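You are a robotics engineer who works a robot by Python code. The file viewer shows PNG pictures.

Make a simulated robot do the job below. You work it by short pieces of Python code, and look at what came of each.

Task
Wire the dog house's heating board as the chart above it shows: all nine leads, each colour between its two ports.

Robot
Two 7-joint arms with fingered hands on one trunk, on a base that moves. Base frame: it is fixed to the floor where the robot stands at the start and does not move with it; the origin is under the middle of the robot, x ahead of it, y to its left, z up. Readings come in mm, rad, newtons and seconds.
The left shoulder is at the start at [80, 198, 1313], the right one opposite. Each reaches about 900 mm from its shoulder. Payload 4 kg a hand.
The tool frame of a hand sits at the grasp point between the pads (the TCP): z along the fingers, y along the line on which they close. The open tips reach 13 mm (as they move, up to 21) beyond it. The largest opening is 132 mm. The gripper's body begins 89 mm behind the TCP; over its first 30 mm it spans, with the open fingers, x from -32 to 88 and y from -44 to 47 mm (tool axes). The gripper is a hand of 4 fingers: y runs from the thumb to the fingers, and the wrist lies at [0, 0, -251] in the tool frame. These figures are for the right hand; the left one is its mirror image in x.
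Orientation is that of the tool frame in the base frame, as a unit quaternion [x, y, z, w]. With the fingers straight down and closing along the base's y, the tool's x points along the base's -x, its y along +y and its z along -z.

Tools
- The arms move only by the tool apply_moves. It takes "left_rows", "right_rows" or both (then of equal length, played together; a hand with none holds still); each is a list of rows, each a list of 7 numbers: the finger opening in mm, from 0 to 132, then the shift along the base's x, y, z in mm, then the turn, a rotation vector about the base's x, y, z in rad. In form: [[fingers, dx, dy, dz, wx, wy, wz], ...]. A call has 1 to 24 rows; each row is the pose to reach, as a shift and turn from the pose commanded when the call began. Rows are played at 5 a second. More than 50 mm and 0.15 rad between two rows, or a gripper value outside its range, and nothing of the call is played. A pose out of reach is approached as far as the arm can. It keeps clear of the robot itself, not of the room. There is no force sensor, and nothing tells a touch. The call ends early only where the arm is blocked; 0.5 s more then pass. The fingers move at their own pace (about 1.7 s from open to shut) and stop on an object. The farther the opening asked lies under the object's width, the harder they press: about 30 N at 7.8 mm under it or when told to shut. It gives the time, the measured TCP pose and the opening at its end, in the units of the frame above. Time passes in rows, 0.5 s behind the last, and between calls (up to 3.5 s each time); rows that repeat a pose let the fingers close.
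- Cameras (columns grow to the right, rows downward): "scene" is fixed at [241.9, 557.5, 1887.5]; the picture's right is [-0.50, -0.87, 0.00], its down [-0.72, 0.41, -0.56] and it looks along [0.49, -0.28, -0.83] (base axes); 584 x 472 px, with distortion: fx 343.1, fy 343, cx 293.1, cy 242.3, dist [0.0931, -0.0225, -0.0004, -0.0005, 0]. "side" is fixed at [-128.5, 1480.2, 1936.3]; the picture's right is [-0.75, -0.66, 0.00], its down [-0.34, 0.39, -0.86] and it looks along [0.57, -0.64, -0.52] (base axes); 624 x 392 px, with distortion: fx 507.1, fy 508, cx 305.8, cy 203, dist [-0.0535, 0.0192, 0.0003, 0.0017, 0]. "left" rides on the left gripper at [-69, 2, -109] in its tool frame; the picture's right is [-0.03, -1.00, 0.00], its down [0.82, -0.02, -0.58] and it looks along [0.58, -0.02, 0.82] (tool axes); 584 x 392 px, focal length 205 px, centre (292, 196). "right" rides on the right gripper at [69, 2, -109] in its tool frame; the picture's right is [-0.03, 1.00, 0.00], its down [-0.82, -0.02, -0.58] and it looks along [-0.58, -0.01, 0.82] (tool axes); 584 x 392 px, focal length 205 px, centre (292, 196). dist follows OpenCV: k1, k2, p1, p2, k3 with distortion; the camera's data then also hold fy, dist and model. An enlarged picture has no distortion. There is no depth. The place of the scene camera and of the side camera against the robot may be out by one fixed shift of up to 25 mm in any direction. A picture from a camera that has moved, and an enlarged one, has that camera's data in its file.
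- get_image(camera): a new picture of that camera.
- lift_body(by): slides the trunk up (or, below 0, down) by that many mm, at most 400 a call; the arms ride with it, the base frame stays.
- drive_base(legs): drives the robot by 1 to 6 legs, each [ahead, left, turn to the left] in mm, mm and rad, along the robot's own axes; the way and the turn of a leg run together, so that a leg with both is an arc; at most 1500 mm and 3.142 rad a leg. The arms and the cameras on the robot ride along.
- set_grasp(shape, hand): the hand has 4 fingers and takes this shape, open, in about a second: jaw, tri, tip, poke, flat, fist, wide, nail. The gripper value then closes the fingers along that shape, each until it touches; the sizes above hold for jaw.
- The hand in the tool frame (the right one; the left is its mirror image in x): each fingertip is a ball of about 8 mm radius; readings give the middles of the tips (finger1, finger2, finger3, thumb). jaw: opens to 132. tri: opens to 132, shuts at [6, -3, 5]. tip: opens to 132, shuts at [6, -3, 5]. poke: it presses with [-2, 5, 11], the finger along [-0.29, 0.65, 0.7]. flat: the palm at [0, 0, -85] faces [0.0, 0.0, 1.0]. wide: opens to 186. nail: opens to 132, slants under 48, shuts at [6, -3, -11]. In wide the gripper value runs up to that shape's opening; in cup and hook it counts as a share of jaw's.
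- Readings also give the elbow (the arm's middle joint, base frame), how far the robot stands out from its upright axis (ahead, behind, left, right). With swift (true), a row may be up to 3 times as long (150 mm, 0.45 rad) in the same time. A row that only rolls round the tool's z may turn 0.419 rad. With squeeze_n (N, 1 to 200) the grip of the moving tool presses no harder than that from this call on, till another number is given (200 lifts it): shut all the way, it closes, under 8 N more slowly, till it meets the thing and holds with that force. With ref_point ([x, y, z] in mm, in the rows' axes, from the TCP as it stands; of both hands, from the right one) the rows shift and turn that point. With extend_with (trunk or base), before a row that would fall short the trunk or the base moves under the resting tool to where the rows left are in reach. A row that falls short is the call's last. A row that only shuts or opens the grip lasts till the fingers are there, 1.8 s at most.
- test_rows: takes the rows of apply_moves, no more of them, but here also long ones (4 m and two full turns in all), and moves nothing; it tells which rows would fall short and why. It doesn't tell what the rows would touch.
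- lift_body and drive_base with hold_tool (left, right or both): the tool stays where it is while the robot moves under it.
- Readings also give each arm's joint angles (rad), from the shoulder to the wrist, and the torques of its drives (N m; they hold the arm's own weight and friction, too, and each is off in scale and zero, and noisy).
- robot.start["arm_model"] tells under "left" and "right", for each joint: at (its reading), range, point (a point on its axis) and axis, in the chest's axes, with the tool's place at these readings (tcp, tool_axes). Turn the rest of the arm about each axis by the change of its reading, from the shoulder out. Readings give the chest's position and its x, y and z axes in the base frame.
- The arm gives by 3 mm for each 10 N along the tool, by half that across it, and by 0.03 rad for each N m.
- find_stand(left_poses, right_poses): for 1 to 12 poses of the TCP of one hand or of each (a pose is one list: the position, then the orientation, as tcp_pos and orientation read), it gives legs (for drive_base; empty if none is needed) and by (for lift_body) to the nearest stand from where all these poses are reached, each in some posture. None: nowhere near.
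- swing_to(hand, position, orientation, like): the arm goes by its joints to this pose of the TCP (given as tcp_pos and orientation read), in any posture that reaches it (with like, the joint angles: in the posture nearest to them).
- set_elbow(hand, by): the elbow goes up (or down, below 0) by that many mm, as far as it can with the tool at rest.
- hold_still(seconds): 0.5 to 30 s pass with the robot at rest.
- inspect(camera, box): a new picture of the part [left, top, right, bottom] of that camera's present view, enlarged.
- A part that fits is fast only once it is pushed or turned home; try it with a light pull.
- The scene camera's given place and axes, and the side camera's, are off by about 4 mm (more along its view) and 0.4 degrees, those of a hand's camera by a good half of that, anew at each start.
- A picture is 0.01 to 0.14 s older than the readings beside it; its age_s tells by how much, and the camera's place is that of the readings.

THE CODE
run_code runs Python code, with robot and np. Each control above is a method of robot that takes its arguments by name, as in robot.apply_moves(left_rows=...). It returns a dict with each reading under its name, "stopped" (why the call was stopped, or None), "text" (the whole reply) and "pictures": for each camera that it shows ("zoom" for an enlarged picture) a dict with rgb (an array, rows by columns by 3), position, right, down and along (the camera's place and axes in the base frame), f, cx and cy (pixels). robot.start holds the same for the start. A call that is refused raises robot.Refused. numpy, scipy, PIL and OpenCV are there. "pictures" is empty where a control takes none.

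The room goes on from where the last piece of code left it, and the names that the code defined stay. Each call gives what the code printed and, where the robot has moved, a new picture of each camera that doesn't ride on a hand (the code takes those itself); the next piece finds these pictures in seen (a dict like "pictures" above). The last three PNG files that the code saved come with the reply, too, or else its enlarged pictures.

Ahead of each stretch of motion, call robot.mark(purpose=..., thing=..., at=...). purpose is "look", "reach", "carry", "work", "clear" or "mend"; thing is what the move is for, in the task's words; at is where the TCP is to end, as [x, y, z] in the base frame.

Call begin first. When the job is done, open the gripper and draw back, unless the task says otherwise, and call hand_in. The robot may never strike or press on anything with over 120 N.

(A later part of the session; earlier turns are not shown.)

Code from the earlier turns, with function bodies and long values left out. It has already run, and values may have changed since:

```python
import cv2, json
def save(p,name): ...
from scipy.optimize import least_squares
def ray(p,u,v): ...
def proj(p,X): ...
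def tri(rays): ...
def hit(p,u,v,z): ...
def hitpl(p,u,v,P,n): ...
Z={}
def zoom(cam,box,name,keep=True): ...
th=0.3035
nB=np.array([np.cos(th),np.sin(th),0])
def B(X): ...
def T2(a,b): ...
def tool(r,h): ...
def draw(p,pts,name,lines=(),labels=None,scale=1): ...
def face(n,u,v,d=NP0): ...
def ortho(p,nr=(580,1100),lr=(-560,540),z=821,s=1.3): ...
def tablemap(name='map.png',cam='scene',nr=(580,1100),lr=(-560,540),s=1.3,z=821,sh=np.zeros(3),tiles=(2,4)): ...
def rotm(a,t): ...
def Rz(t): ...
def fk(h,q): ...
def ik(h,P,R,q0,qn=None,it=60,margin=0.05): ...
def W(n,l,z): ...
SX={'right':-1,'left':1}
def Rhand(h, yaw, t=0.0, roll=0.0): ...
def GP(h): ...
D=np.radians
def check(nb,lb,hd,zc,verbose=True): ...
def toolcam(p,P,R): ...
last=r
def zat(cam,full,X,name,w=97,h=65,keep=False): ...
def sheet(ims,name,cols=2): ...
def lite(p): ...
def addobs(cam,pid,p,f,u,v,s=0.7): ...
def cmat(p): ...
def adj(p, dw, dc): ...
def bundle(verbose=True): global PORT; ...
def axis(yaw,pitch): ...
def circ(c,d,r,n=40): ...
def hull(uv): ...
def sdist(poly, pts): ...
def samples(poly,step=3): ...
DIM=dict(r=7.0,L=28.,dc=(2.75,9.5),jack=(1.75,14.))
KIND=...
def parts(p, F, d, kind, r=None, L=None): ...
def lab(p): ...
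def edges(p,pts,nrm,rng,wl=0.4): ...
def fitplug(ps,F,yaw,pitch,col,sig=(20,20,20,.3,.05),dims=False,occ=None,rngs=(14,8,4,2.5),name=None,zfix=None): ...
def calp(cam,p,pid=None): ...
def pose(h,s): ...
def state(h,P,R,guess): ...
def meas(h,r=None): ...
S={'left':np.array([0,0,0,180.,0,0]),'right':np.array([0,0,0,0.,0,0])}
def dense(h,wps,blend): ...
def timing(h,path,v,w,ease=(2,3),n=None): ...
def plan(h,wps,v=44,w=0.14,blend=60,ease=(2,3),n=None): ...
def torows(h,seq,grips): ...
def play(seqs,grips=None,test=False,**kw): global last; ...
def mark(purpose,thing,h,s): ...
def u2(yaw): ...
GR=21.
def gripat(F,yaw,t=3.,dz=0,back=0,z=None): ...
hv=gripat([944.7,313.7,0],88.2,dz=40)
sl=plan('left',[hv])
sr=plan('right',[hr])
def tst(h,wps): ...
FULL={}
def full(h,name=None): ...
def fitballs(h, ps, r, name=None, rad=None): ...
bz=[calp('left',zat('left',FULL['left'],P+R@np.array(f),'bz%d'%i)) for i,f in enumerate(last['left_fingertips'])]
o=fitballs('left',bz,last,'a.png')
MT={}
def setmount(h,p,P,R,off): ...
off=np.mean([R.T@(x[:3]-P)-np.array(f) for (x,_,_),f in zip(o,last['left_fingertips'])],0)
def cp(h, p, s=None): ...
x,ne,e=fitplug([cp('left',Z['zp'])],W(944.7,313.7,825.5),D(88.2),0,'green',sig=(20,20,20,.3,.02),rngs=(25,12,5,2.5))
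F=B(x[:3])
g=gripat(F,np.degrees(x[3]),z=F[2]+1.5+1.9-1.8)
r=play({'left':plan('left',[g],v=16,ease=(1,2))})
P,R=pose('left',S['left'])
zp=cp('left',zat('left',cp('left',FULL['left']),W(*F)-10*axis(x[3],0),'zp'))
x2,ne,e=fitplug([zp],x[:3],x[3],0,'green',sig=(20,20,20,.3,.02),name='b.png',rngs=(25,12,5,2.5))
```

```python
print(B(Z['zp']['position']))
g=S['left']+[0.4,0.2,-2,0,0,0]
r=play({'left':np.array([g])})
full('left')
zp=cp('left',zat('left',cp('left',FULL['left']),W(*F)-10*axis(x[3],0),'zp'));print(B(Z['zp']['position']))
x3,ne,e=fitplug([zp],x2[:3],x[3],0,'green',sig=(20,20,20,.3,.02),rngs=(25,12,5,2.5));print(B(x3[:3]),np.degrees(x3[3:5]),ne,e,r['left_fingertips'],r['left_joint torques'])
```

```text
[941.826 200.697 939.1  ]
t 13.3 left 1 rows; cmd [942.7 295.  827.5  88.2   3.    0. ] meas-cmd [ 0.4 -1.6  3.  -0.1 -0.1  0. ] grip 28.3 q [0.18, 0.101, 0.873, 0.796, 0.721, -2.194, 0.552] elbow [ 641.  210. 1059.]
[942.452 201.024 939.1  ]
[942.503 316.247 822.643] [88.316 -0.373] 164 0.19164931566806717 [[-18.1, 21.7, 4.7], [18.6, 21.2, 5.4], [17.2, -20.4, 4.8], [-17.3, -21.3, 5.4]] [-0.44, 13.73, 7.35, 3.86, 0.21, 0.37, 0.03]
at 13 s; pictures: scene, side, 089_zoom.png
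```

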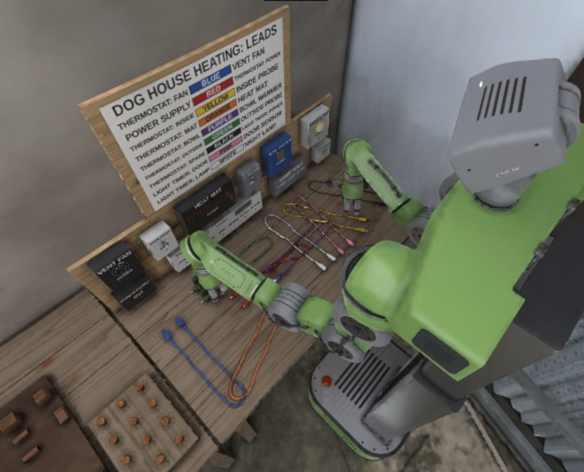

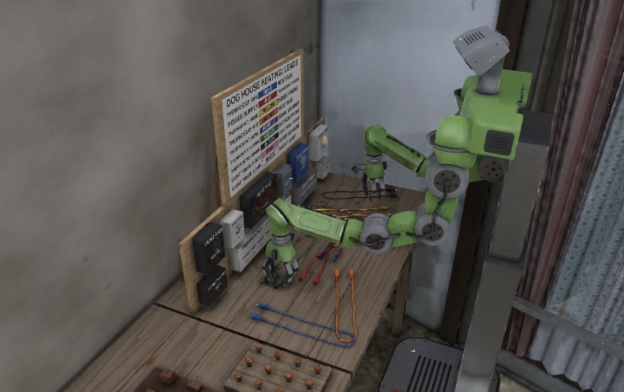

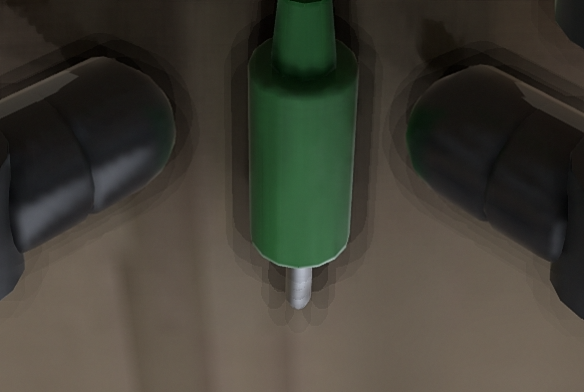

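```python
g=S['left']+[0,0,2.5,0,0,0]
r=play({'left':np.array([g,g])},{'left':5},squeeze_n=20)
print(r['left_fingertips'])
def inhand(h,col,name='b.png',guess=None,sig=(20,20,20,.3,.1),rngs=(25,12,5,2.5),show=True):
    s=S[h];P,R=pose(h,s);f=cp(h,full(h))
    if guess is None: guess=HELD.get(h,(GP(h)+np.array([SX[h]*GR,0,4.5]),np.array([SX[h]*.9986,0,.052])))
    F=P+R@guess[0];d=R@guess[1];yaw=np.arctan2(d[1],d[0])-th;pit=np.arcsin(d[2])
    zp=cp(h,zat(h,f,F-8*d,'zp'))
    tips=[P+R@np.array(t) for t in last[h+'_fingertips']]
    def occ(p):
        out=[]
        for c in tips:
            dd=c-p['position'];dd/=np.linalg.norm(dd);out.append(hull(proj(p,circ(c,dd,8.8))))
        return out
    x,ne,e=fitplug([zp],F,yaw,pit,col,sig=sig,name=name,rngs=rngs,occ=occ)
    Ft=R.T@(x[:3]-P);dt=R.T@axis(*x[3:5])
    HELD[h]=(Ft,dt);rel=Ft-GP(h);gg=rel@dt
    print('front',B(x[:3]).round(2),'yaw,pitch',np.degrees(x[3:5]).round(2),'| in hand: g %.2f, axis off pinch (y,z) %s'%(gg,(rel-gg*dt)[1:].round(2)),'dir',dt.round(3),ne,round(e,2))
    return x
HELD={}
inhand('left','green','a.png')
mark('carry','green lead, first plug to THERMOSTAT: OUTSIDE','left',[1030,1,866,0,6,0])
r=play({'left':plan('left',[S['left']+[0,0,30,0,0,0]],v=10,ease=(1,1))})
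inhand('left','green','b.png');print(r['left_fingertips'])
zoom('side',[255,240,315,290],'c')
```

```text
t 14.2 left 2 rows; cmd [942.7 295.  830.   88.2   3.    0. ] meas-cmd [ 1.4 -1.2 -0.7 -0.1  0.  -0. ] grip 12.1 q [0.178, 0.096, 0.876, 0.799, 0.719, -2.192, 0.553] elbow [ 642.  208. 1062.]
[[-17.2, 2.8, -0.5], [17.9, 9.6, 2.7], [18.1, -10.1, 2.6], [-18.4, -7.0, 1.9]]
front [944.13 317.39 824.37] yaw,pitch [87.65  1.63] | in hand: g 22.24, axis off pinch (y,z) [0.52 6.27] dir [1.    0.009 0.024] 67 0.25
t 16.0 left 4 rows; cmd [942.7 295.  860.   88.2   3.    0. ] meas-cmd [ 2.6  0.2 -1.3 -0.1  0.   0.2] grip 3.0 q [0.178, 0.079, 0.967, 0.784, 0.78, -2.292, 0.613] elbow [ 640.  208. 1070.]
front [945.87 318.14 827.88] yaw,pitch [86.3  1.4] | in hand: g 22.48, axis off pinch (y,z) [ 1.7  32.68] dir [0.999 0.033 0.028] 50 0.15
[[-17.6, 9.8, 5.2], [18.8, 10.5, 5.1], [17.9, -9.5, 6.4], [-18.2, -10.3, 6.1]]
at 16 s; pictures: scene, side, a.png, b.png, c.png
```

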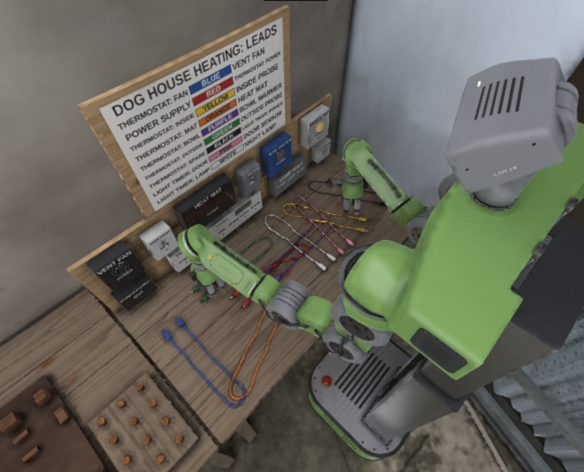

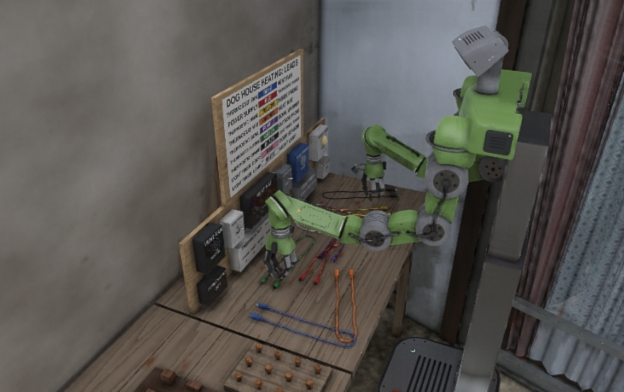

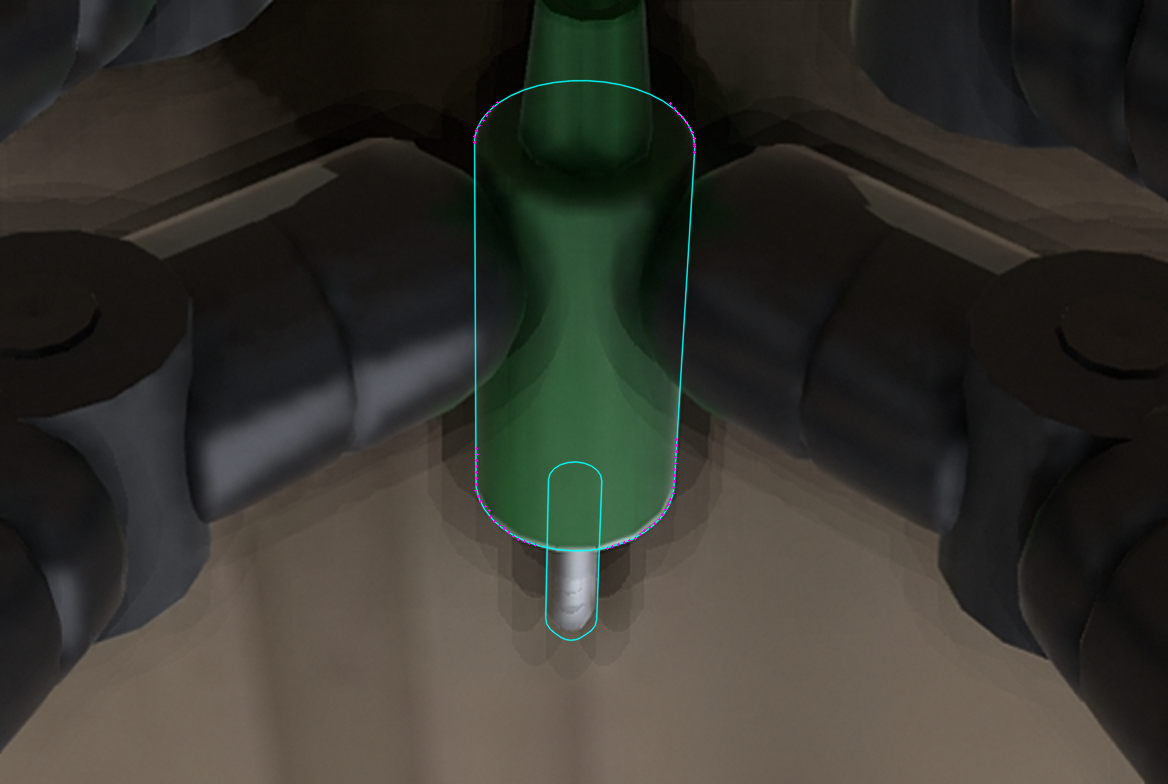

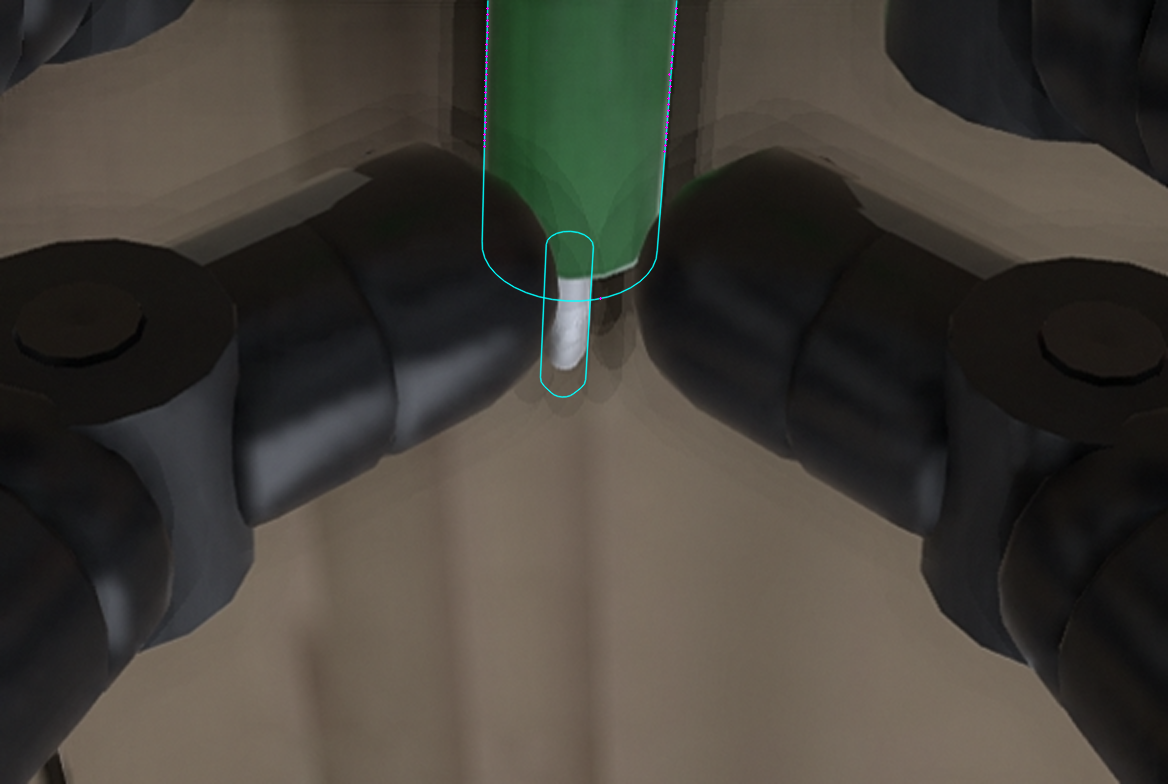

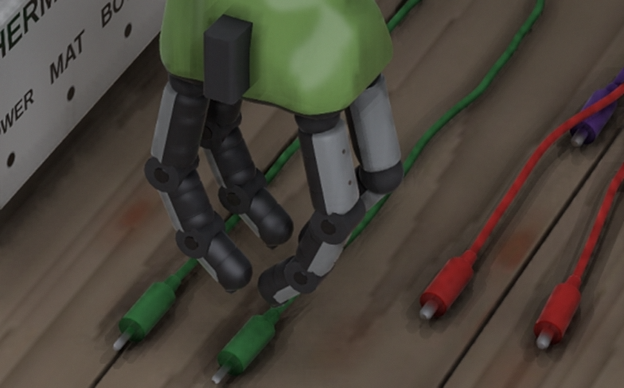

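```python
mark('mend','green lead, first plug','left',S['left'])
r=robot.set_grasp(shape='nail',hand='left');last=r;print(r['t'],r['left_fingertips'],r['left_grip_width'])
r=play({'left':np.array([S['left']])},{'left':24},squeeze_n=5);print(r['left_fingertips'])
full('left','left.png');zoom('left',[222,130,362,250],'L1');zoom('side',[255,240,315,290],'c')
```

```text
16.9 [[-17.3, 72.1, 5.9], [17.7, 71.9, 6.3], [17.6, -72.1, 6.2], [-17.9, -72.6, 5.8]] 124.5
t 20.3 left 1 rows; cmd [942.7 295.  860.   88.2   3.    0. ] meas-cmd [ 0.1 -1.4  0.4 -0.1  0.   0.2] grip 24.0 q [0.18, 0.075, 0.97, 0.785, 0.782, -2.293, 0.613] elbow [ 640.  207. 1070.]
[[-18.3, 20.8, -11.3], [17.9, 20.0, -11.8], [18.4, -20.2, -10.8], [-18.3, -19.3, -11.7]]
at 20 s; pictures: scene, side, left.png, L1.png, c.png
```

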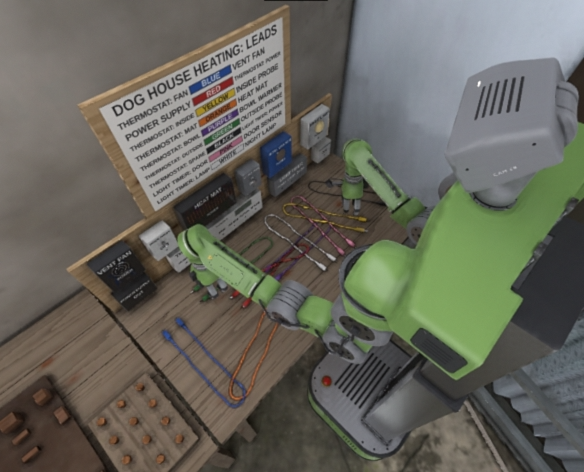

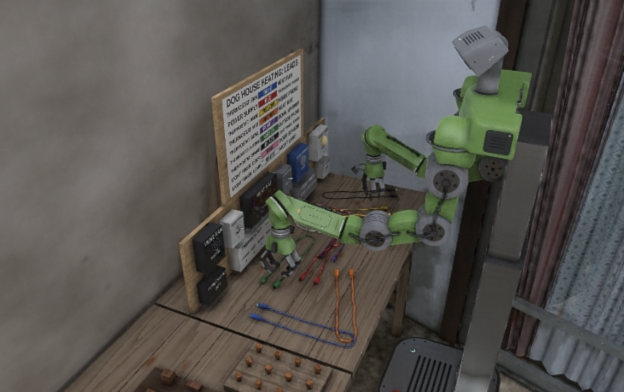

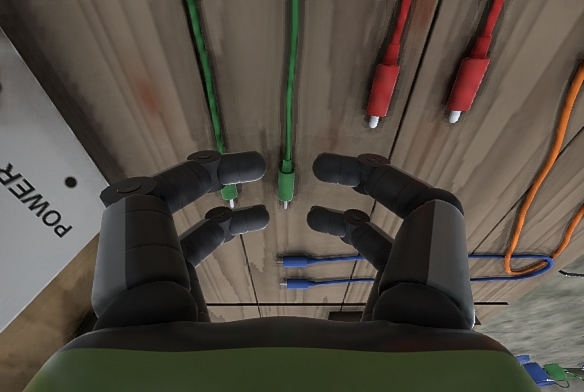

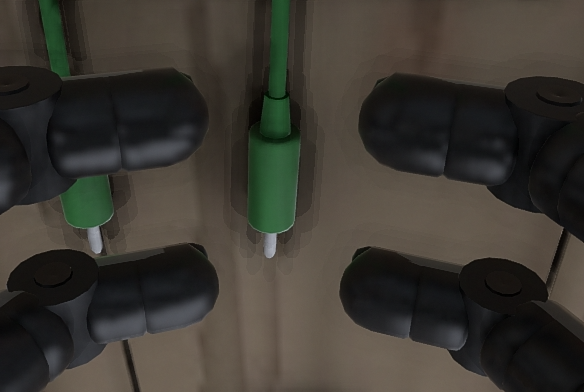

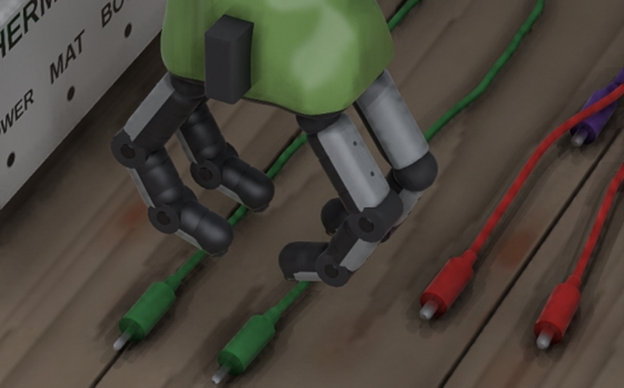

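```python
TZ={'left':5.,'right':5.}
def GP(h): return np.array([18.*SX[h],0,TZ[h]])
def retz(h,z):
    P,R=pose(h,S[h]);TZ[h]=z;S[h]=state(h,P,R,S[h])
retz('left',-11.4);print(S['left'])
def ontable(h,col,F,yaw,name='b.png',rngs=(25,12,5,2.5),sig=(20,20,20,.3,.02),pitch=0):
    f=cp(h,full(h));P,R=pose(h,S[h])
    zp=cp(h,zat(h,f,W(*F)-10*axis(D(yaw),0),'zp'))
    tips=[P+R@np.array(t) for t in last[h+'_fingertips']]
    def occ(p):
        return [hull(proj(p,circ(c,(c-p['position'])/np.linalg.norm(c-p['position']),8.8))) for c in tips]
    x,ne,e=fitplug([zp],W(*F),D(yaw),D(pitch),col,sig=sig,name=name,rngs=rngs,occ=occ)
    print('plug front',B(x[:3]).round(2),'yaw,pitch',np.degrees(x[3:5]).round(2),ne,round(e,2));return B(x[:3]),np.degrees(x[3])
F,yw=ontable('left','green',[945,317,826],87,name=None)
g=gripat(F,yw,t=2,z=F[2]+1.5+1.3-2.5);print(g)
mark('reach','green lead, first plug','left',g)
r=play({'left':plan('left',[g],v=18,ease=(1,2))});print(r['left_fingertips'],r['left_joint torques'])
F2,yw2=ontable('left','green',F,yw);print('tips over axis',S['left'][2]-F2[2])
zoom('side',[255,245,315,295],'c')
```

```text
[942.67  294.164 876.386  88.191   3.      0.   ]
plug front [946.48 316.1  826.8 ] yaw,pitch [86.39 -0.5 ] 148 0.15
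[945.16  295.143 827.098  86.386   2.      0.   ]
t 21.5 left 4 rows; cmd [945.2 295.1 827.1  86.4   2.    0. ] meas-cmd [-0.2  0.6  1.8  0.2  0.1  0.2] grip 24.6 q [0.19, 0.12, 0.829, 0.777, 0.7, -2.129, 0.478] elbow [ 643.  212. 1056.]
[[-18.5, 20.0, -12.8], [17.9, 20.0, -11.8], [18.4, -20.2, -10.8], [-18.3, -19.3, -11.7]] [0.3, 14.96, 8.02, 4.65, -0.22, -0.24, -0.04]
plug front [945.94 316.21 824.24] yaw,pitch [86.29 -0.63] 177 0.18
tips over axis 2.8539118091581486
at 22 s; pictures: scene, side, b.png, c.png
```

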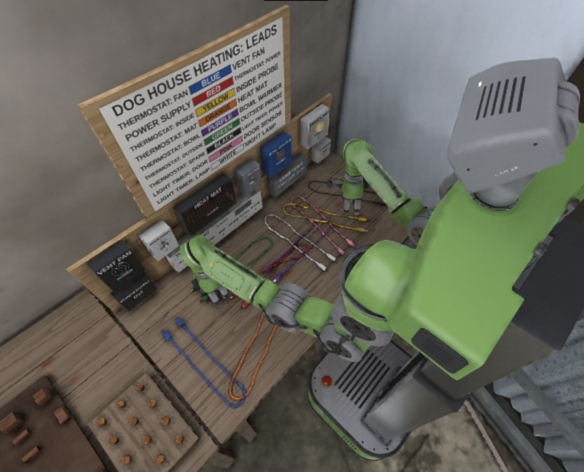

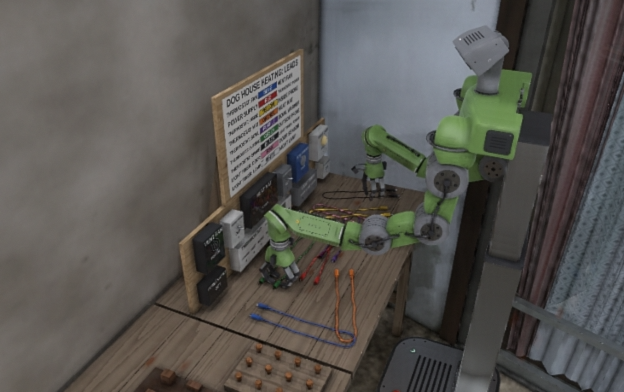

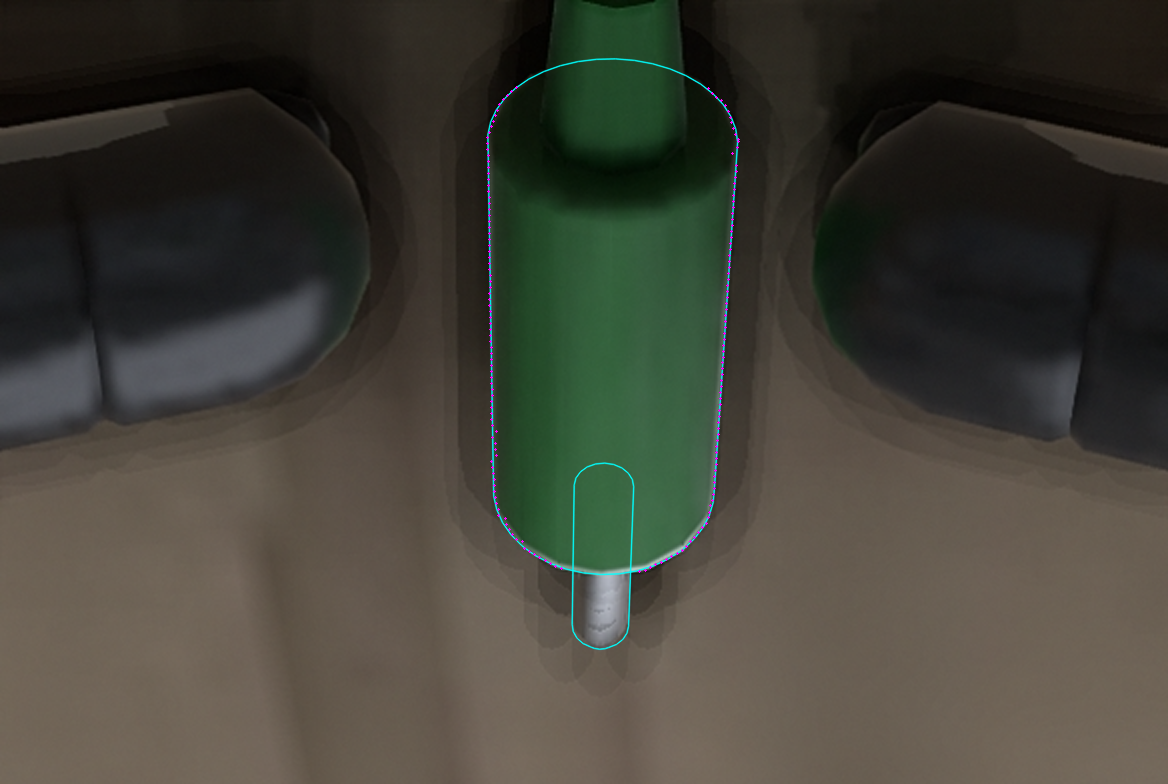

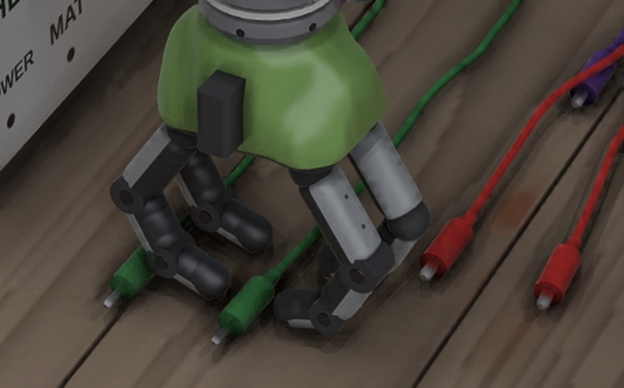

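```python
r=play({'left':np.array([S['left']])},{'left':0},squeeze_n=5);print(r['left_fingertips'],r['left_joint torques'])
x=inhand('left','green','a.png',guess=(GP('left')+np.array([GR,0,2.8+.7]),np.array([.9994,0,.035])))
zoom('left',[222,130,362,250],'L1');zoom('side',[255,245,315,295],'c')
```

```text
t 22.3 left 1 rows; cmd [945.2 295.1 827.1  86.4   2.    0. ] meas-cmd [-0.1  0.9  1.7  0.2  0.1  0.2] grip 14.3 q [0.19, 0.12, 0.829, 0.777, 0.7, -2.129, 0.478] elbow [ 643.  212. 1056.]
[[-18.6, 14.1, -12.8], [18.0, 13.4, -10.8], [18.1, -12.8, -11.1], [-17.9, -14.2, -10.9]] [0.25, 13.78, 8.14, 4.77, -0.32, -0.04, 0.0]
front [946.98 316.79 823.71] yaw,pitch [86.38  0.85] | in hand: g 21.67, axis off pinch (y,z) [0.45 3.71] dir [1.   0.   0.02] 104 0.24
at 22 s; pictures: scene, side, a.png, L1.png, c.png
```

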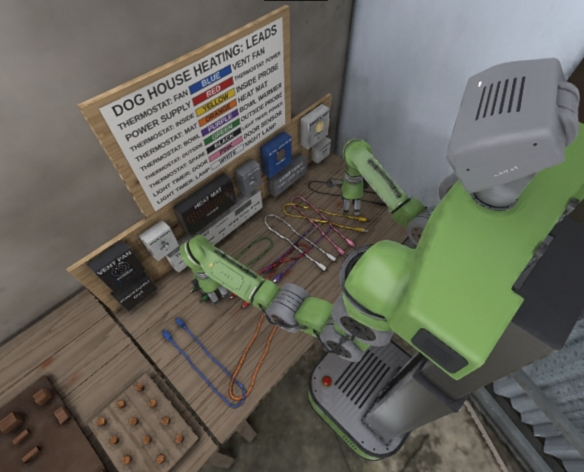

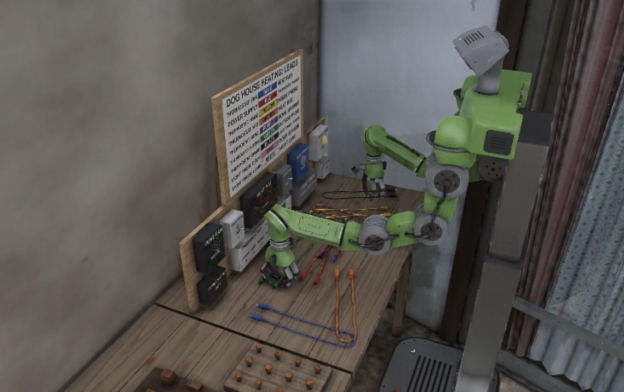

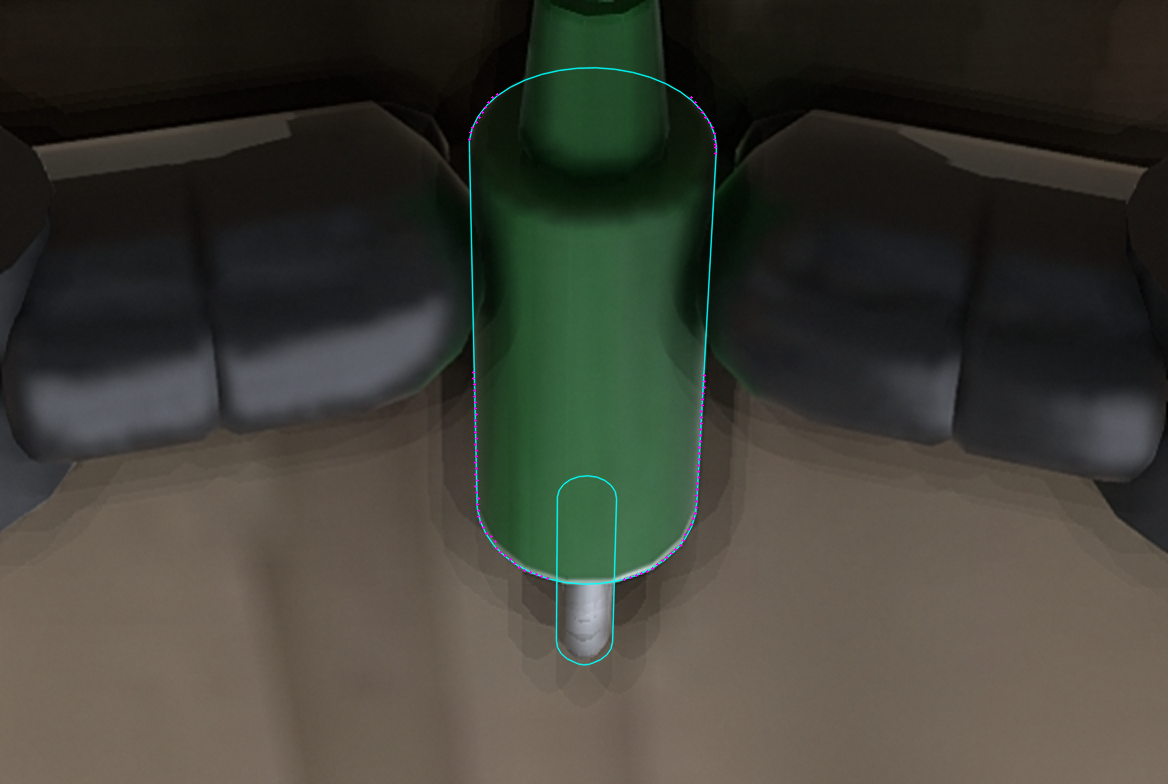

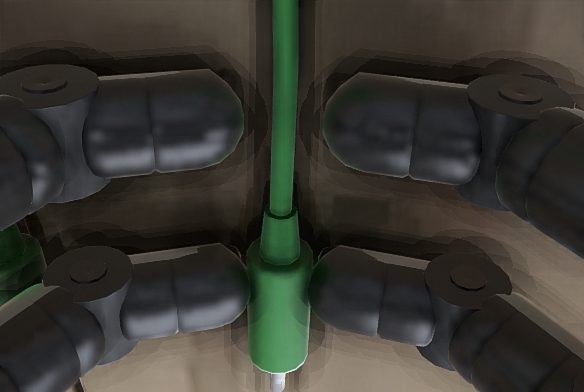

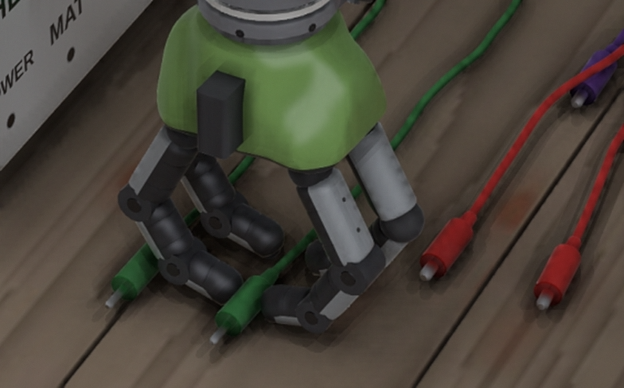

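```python
mark('carry','green lead, first plug to THERMOSTAT: OUTSIDE','left',[1030,1,866,0,6,0])
r=play({'left':plan('left',[S['left']+[0,0,32,0,0,0]],v=8.1,ease=(0,0))});print(r['left_fingertips'])
x=inhand('left','green','a.png')
zoom('left',[222,130,362,250],'L1');zoom('side',[255,240,315,290],'c')
```

```text
t 23.6 left 4 rows; cmd [945.2 295.1 859.1  86.4   2.    0. ] meas-cmd [-0.5 -0.3 -0.6  0.   0.1  0.2] grip 0.3 q [0.19, 0.091, 0.927, 0.771, 0.761, -2.234, 0.541] elbow [ 639.  211. 1071.]
[[-18.3, 4.4, -10.8], [17.4, 8.5, -13.0], [18.2, -7.9, -13.2], [-17.8, -7.1, -11.2]]
front [947.37 316.83 827.43] yaw,pitch [85.91  0.86] | in hand: g 21.31, axis off pinch (y,z) [ 0.66 31.99] dir [1.    0.008 0.02 ] 40 0.04
at 24 s; pictures: scene, side, a.png, L1.png, c.png
```

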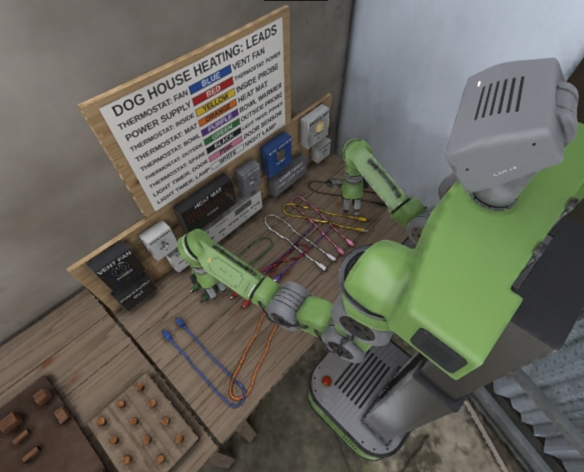

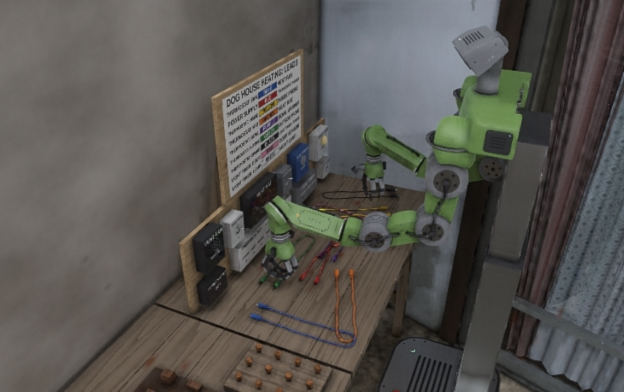

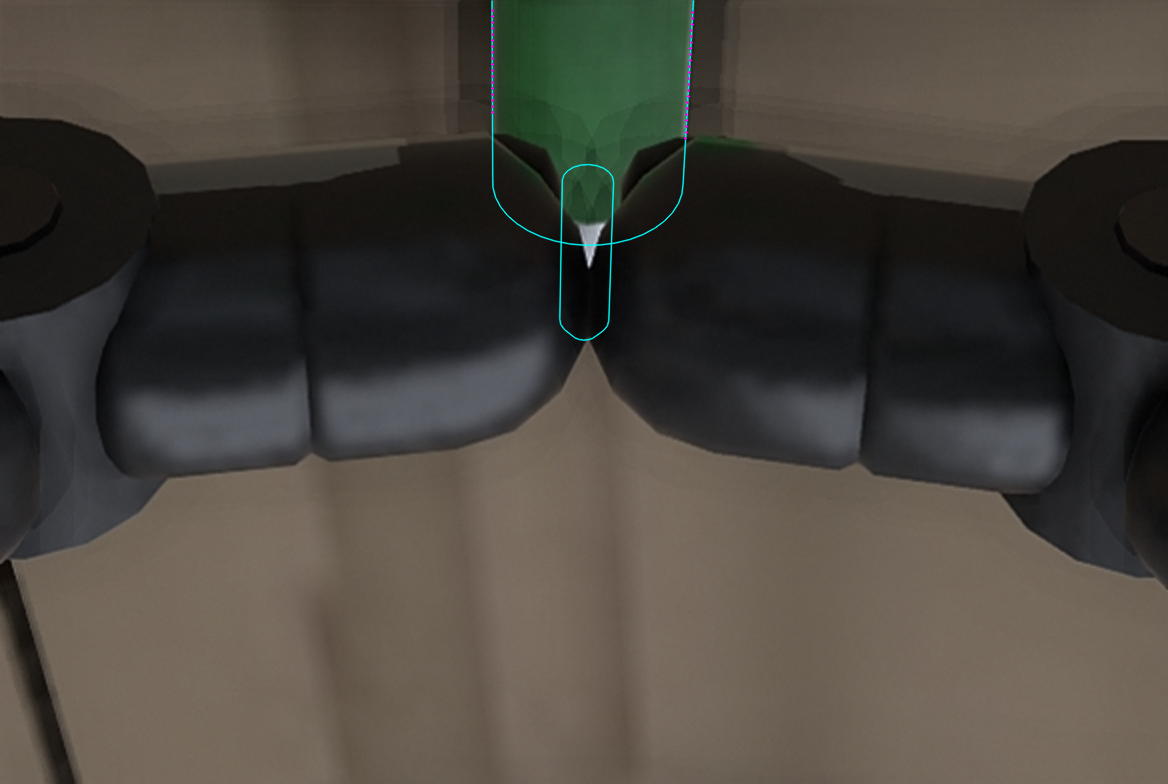

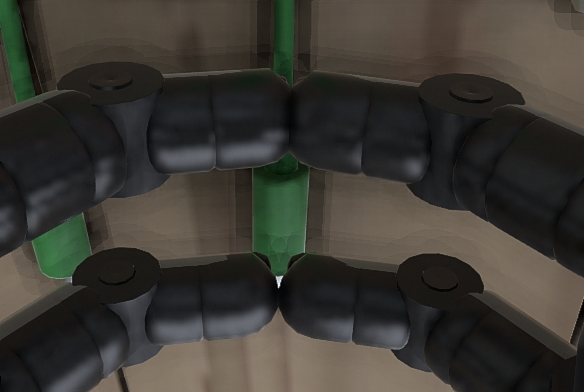

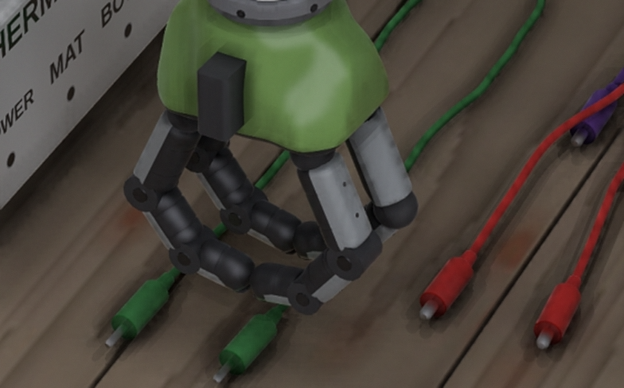

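```python
mark('mend','green lead, first plug','left',S['left'])
r=play({'left':np.array([S['left']])},{'left':23},squeeze_n=10)
F,yw=ontable('left','green',[947,316.5,826.5],86,name=None)
g=gripat(F,yw,t=1,z=F[2]+1.5+.6-2.5,back=-1);print(g)
mark('reach','green lead, first plug','left',g)
r=play({'left':plan('left',[g],v=18,ease=(1,2))});print(r['left_fingertips'],r['left_joint torques'])
F2,yw2=ontable('left','green',F,yw,name=None);print('tips over axis',S['left'][2]-F2[2])
r=play({'left':np.array([S['left']]*6)},{'left':0},squeeze_n=10);print(r['left_fingertips'],r['left_joint torques'])
x=inhand('left','green','a.png',guess=(GP('left')+np.array([20,0,2.8]),np.array([.9998,0,.017])))
zoom('left',[222,140,362,260],'L1');zoom('side',[255,245,315,295],'c')
```

```text
t 24.7 left 1 rows; cmd [945.2 295.1 859.1  86.4   2.    0. ] meas-cmd [-0.5 -0.4 -0.6  0.   0.1  0.2] grip 21.2 q [0.188, 0.093, 0.927, 0.771, 0.761, -2.234, 0.541] elbow [ 639.  211. 1071.]
plug front [947.19 315.44 826.78] yaw,pitch [85.93 -0.61] 160 0.12
[945.772 295.491 826.38   85.93    1.      0.   ]
t 25.8 left 3 rows; cmd [945.8 295.5 826.4  85.9   1.    0. ] meas-cmd [ 0.2  0.4  2.   0.2 -0.   0. ] grip 21.9 q [0.201, 0.12, 0.838, 0.761, 0.716, -2.126, 0.461] elbow [ 642.  211. 1058.]
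[[-17.7, 18.8, -11.3], [18.3, 18.5, -11.4], [18.2, -18.5, -10.5], [-17.6, -19.3, -10.5]] [0.72, 14.69, 8.31, 4.42, -0.25, 0.03, 0.04]
plug front [946.18 315.39 823.95] yaw,pitch [85.99 -0.39] 182 0.27
tips over axis 2.4323050677244282
t 27.7 left 6 rows; cmd [945.8 295.5 826.4  85.9   1.    0. ] meas-cmd [ 0.7  0.1  2.7  0.3 -0.2 -0.1] grip 3.9 q [0.201, 0.122, 0.84, 0.761, 0.719, -2.126, 0.463] elbow [ 644.  214. 1059.]
[[-18.0, 6.7, -10.7], [18.6, 13.4, -10.9], [18.0, -13.1, -10.6], [-18.3, -8.8, -11.0]] [-0.58, 13.53, 7.93, 4.2, -0.17, -0.44, -0.07]
front [947.2  315.49 824.06] yaw,pitch [86.41  0.41] | in hand: g 20.03, axis off pinch (y,z) [0.17 2.47] dir [ 1.    -0.008  0.01 ] 108 0.31
at 28 s; pictures: scene, side, a.png, L1.png, c.png
```

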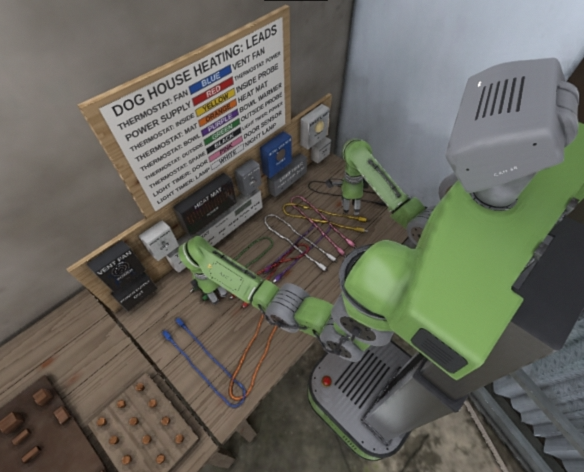

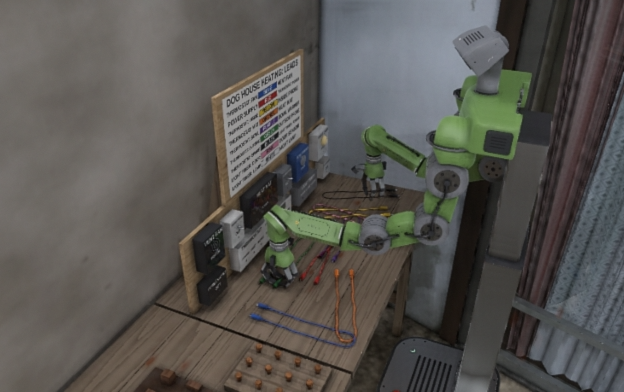

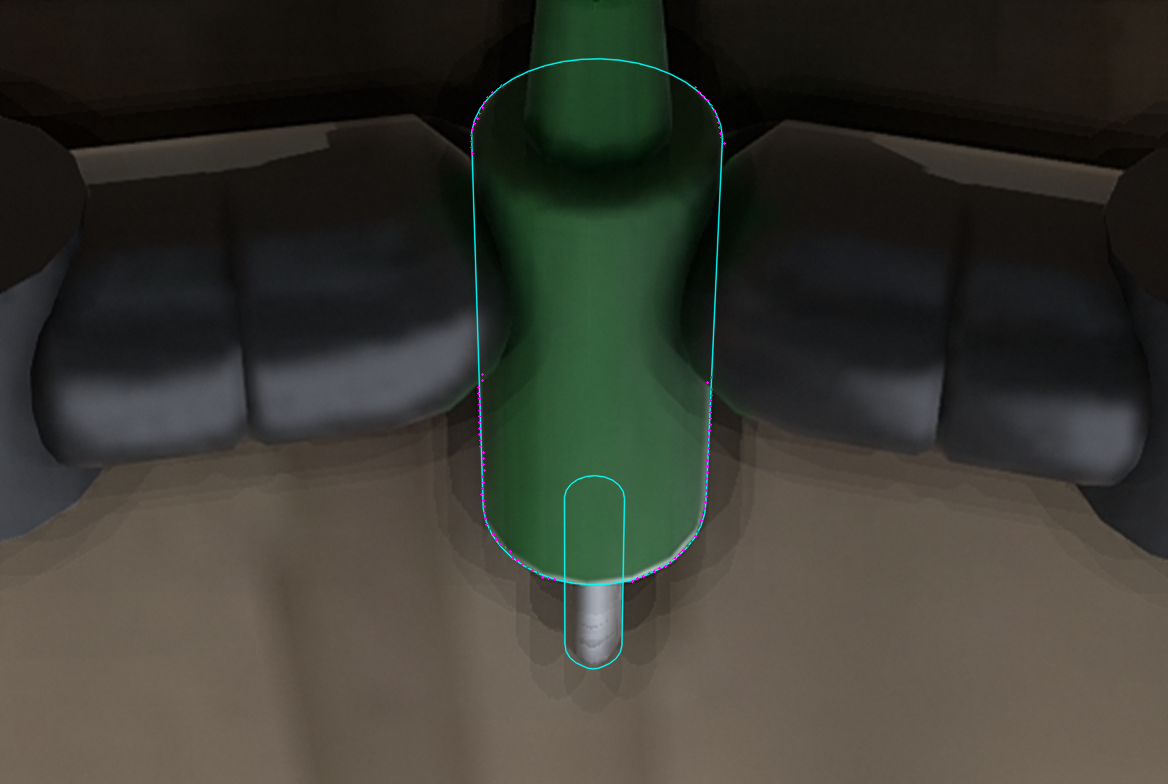

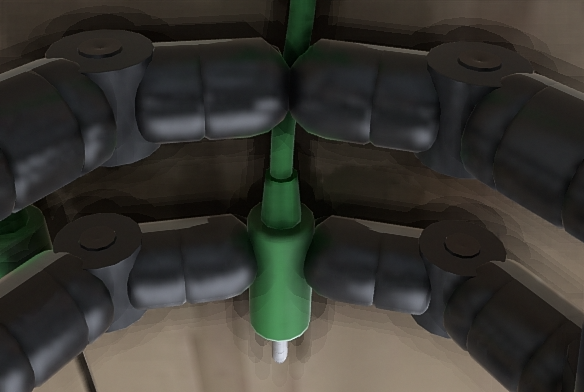

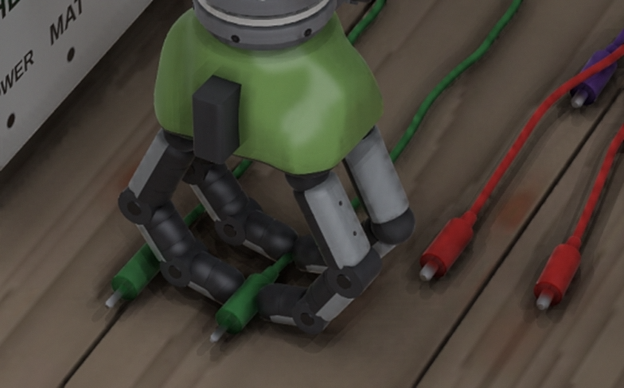

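```python
mark('carry','green lead, first plug to THERMOSTAT: OUTSIDE','left',[1030,1,866,0,6,0])
r=play({'left':plan('left',[S['left']+[0,0,15,0,0,0]],v=4,ease=(0,0))});print(r['left_fingertips'])
x=inhand('left','green','a.png')
zoom('left',[222,140,362,260],'L1');zoom('side',[255,245,315,295],'c')
```

```text
t 29.1 left 4 rows; cmd [945.8 295.5 841.4  85.9   1.    0. ] meas-cmd [-0.1 -1.3  0.6  0.1  0.   0.2] grip 3.2 q [0.197, 0.105, 0.881, 0.761, 0.742, -2.173, 0.492] elbow [ 644.  212. 1063.]
[[-17.6, 6.9, -10.6], [18.3, 10.8, -11.4], [18.3, -12.1, -12.4], [-18.1, -8.5, -10.7]]
front [947.29 315.9  838.53] yaw,pitch [86.33 -0.12] | in hand: g 20.47, axis off pinch (y,z) [0.22 2.81] dir [ 1.    -0.007  0.02 ] 89 0.33
at 33 s; pictures: scene, side, a.png, L1.png, c.png
```

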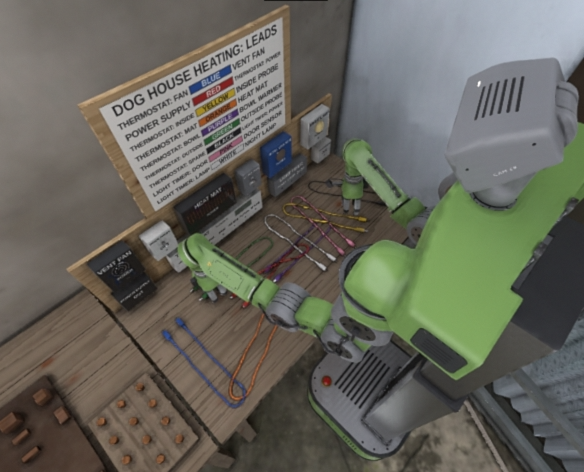

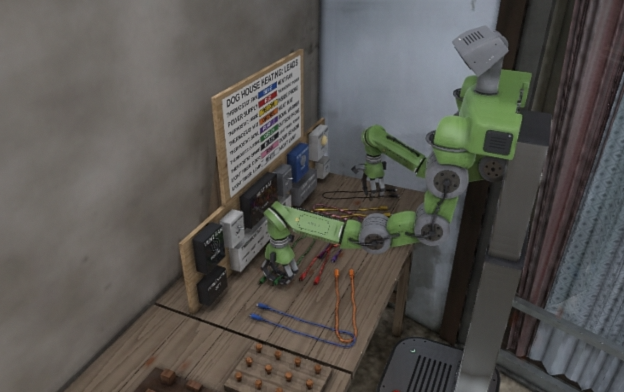

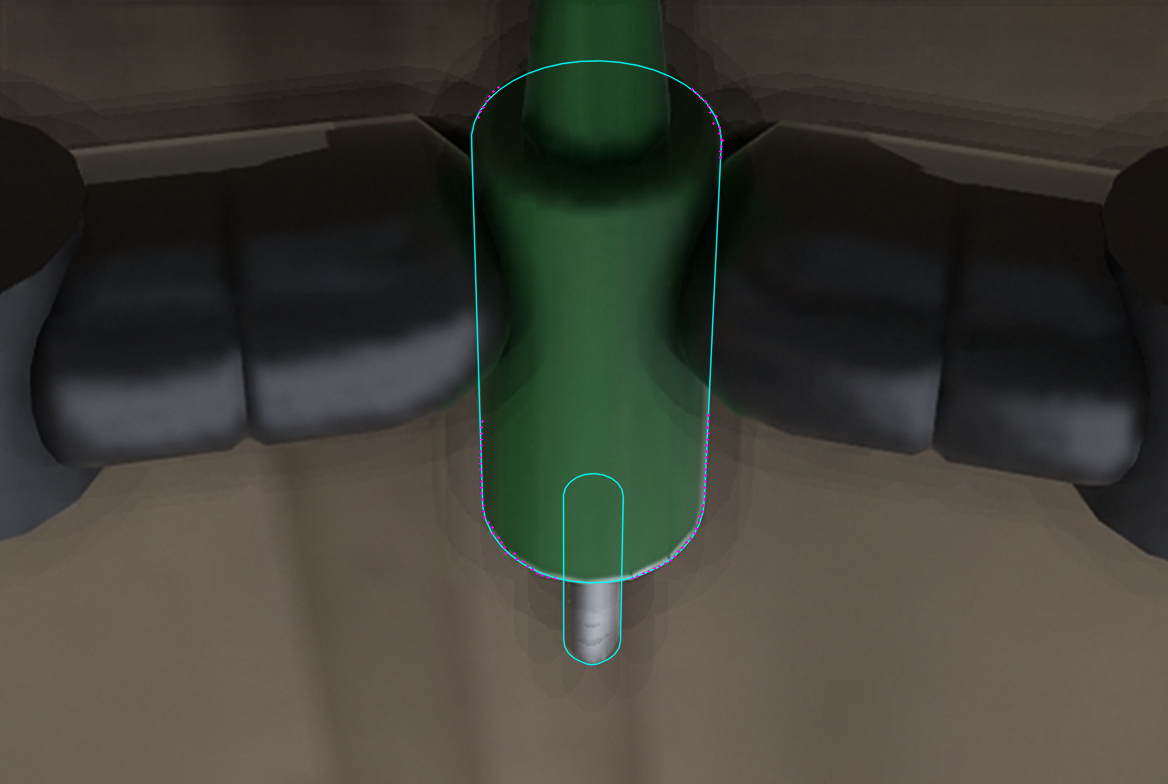

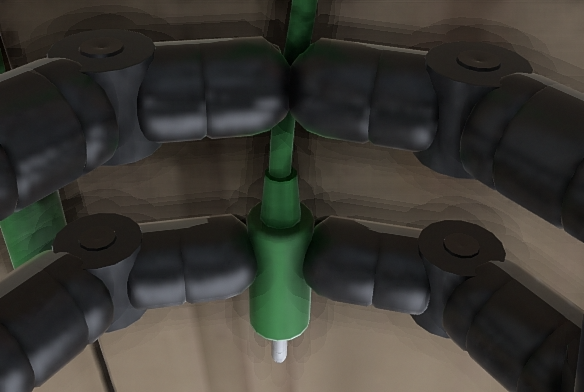

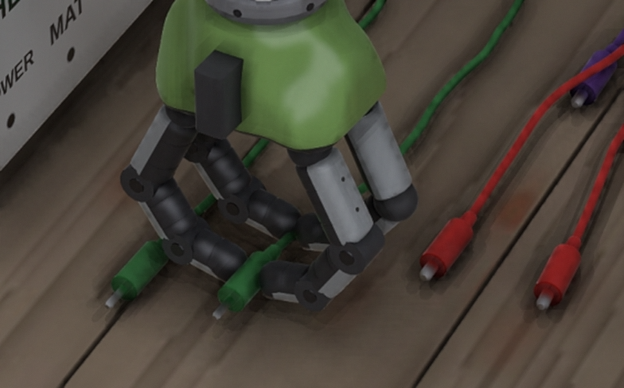

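```python
x=inhand('left','green',None)
def preins(h,port,col,gap,t=5.,roll=0.,yaw=0.,Ph=None):
    # pose at which the pin's tip is gap mm before the port's mouth
    Ft,dt=HELD[h];tip=Ft+dt*DIM[KIND[col]][1];R=Rhand(h,D(yaw),D(t),D(roll))
    X=(PORT[port] if Ph is None else Ph)-gap*nB
    return np.r_[B(X-R@(tip-GP(h))),yaw,t,roll]
pi_=preins('left','T_OUTSIDE','green',15,Ph=PORT['T_OUTSIDE']+[0,0,2.5]);print(pi_)
seq=plan('left',[[948,280,885,80,2,0],[985,40,880,8,5,0],pi_],blend=70,v=36)
play({'left':seq},test=True)
```

```text
front [947.29 315.8  838.58] yaw,pitch [86.36 -0.15] | in hand: g 20.38, axis off pinch (y,z) [0.23 2.74] dir [ 1.    -0.008  0.02 ] 89 0.32
[1029.407    0.971  864.384    0.       5.       0.   ]
14 rows; every row is in reach
left fingertips at the last pose, as now bent (base frame): [[950.0, 292.0, 860.0], [986.0, 297.0, 864.0], [979.0, 319.0, 864.0], [946.0, 305.0, 860.0]]
at 40 s; pictures: scene, side, 143_zoom.png
```

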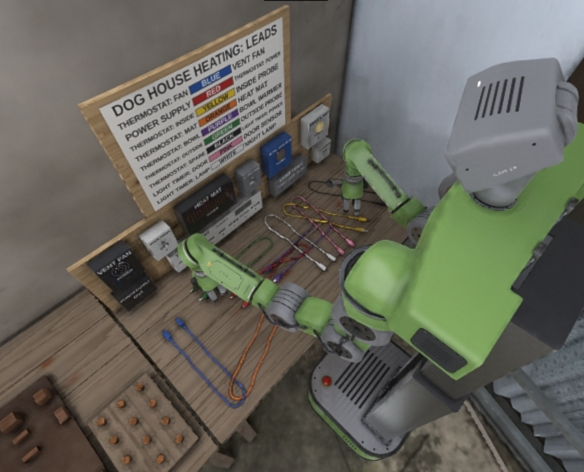

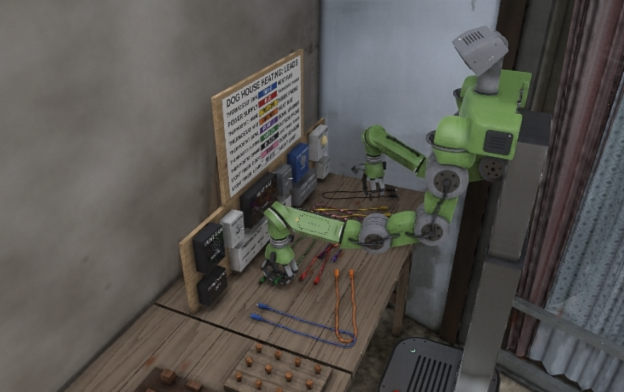

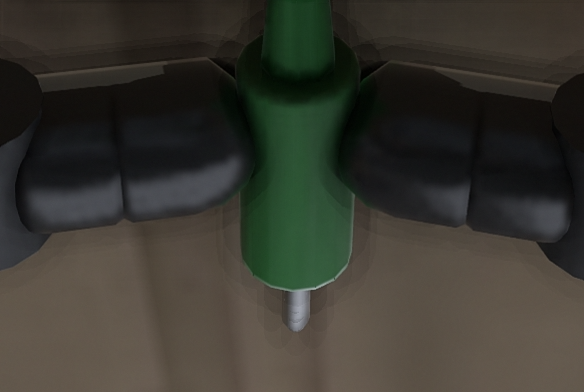

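```python
mark('carry','green lead, first plug to THERMOSTAT: OUTSIDE','left',pi_)
r=play({'left':seq});print(r['left_fingertips'])
x=inhand('left','green','a.png')
full('left','left.png');zoom('side',[255,160,345,260],'c')
```

```text
t 44.8 left 14 rows; cmd [1029.4    1.   864.4    0.     5.     0. ] meas-cmd [-0.8 -0.3 -1.8  0.2  0.2 -0.2] grip 3.2 q [-0.323, 0.48, 0.569, 0.677, 0.641, -2.005, -0.579] elbow [ 695.   99. 1090.]
[[-17.6, 6.9, -10.6], [18.3, 10.8, -11.4], [18.3, -12.1, -12.4], [-18.1, -8.5, -10.7]]
front [1048.88    0.81  863.62] yaw,pitch [0.48 2.55] | in hand: g 19.42, axis off pinch (y,z) [0.32 1.63] dir [ 0.999 -0.008  0.043] 84 0.2
at 49 s; pictures: scene, side, a.png, left.png, c.png
```

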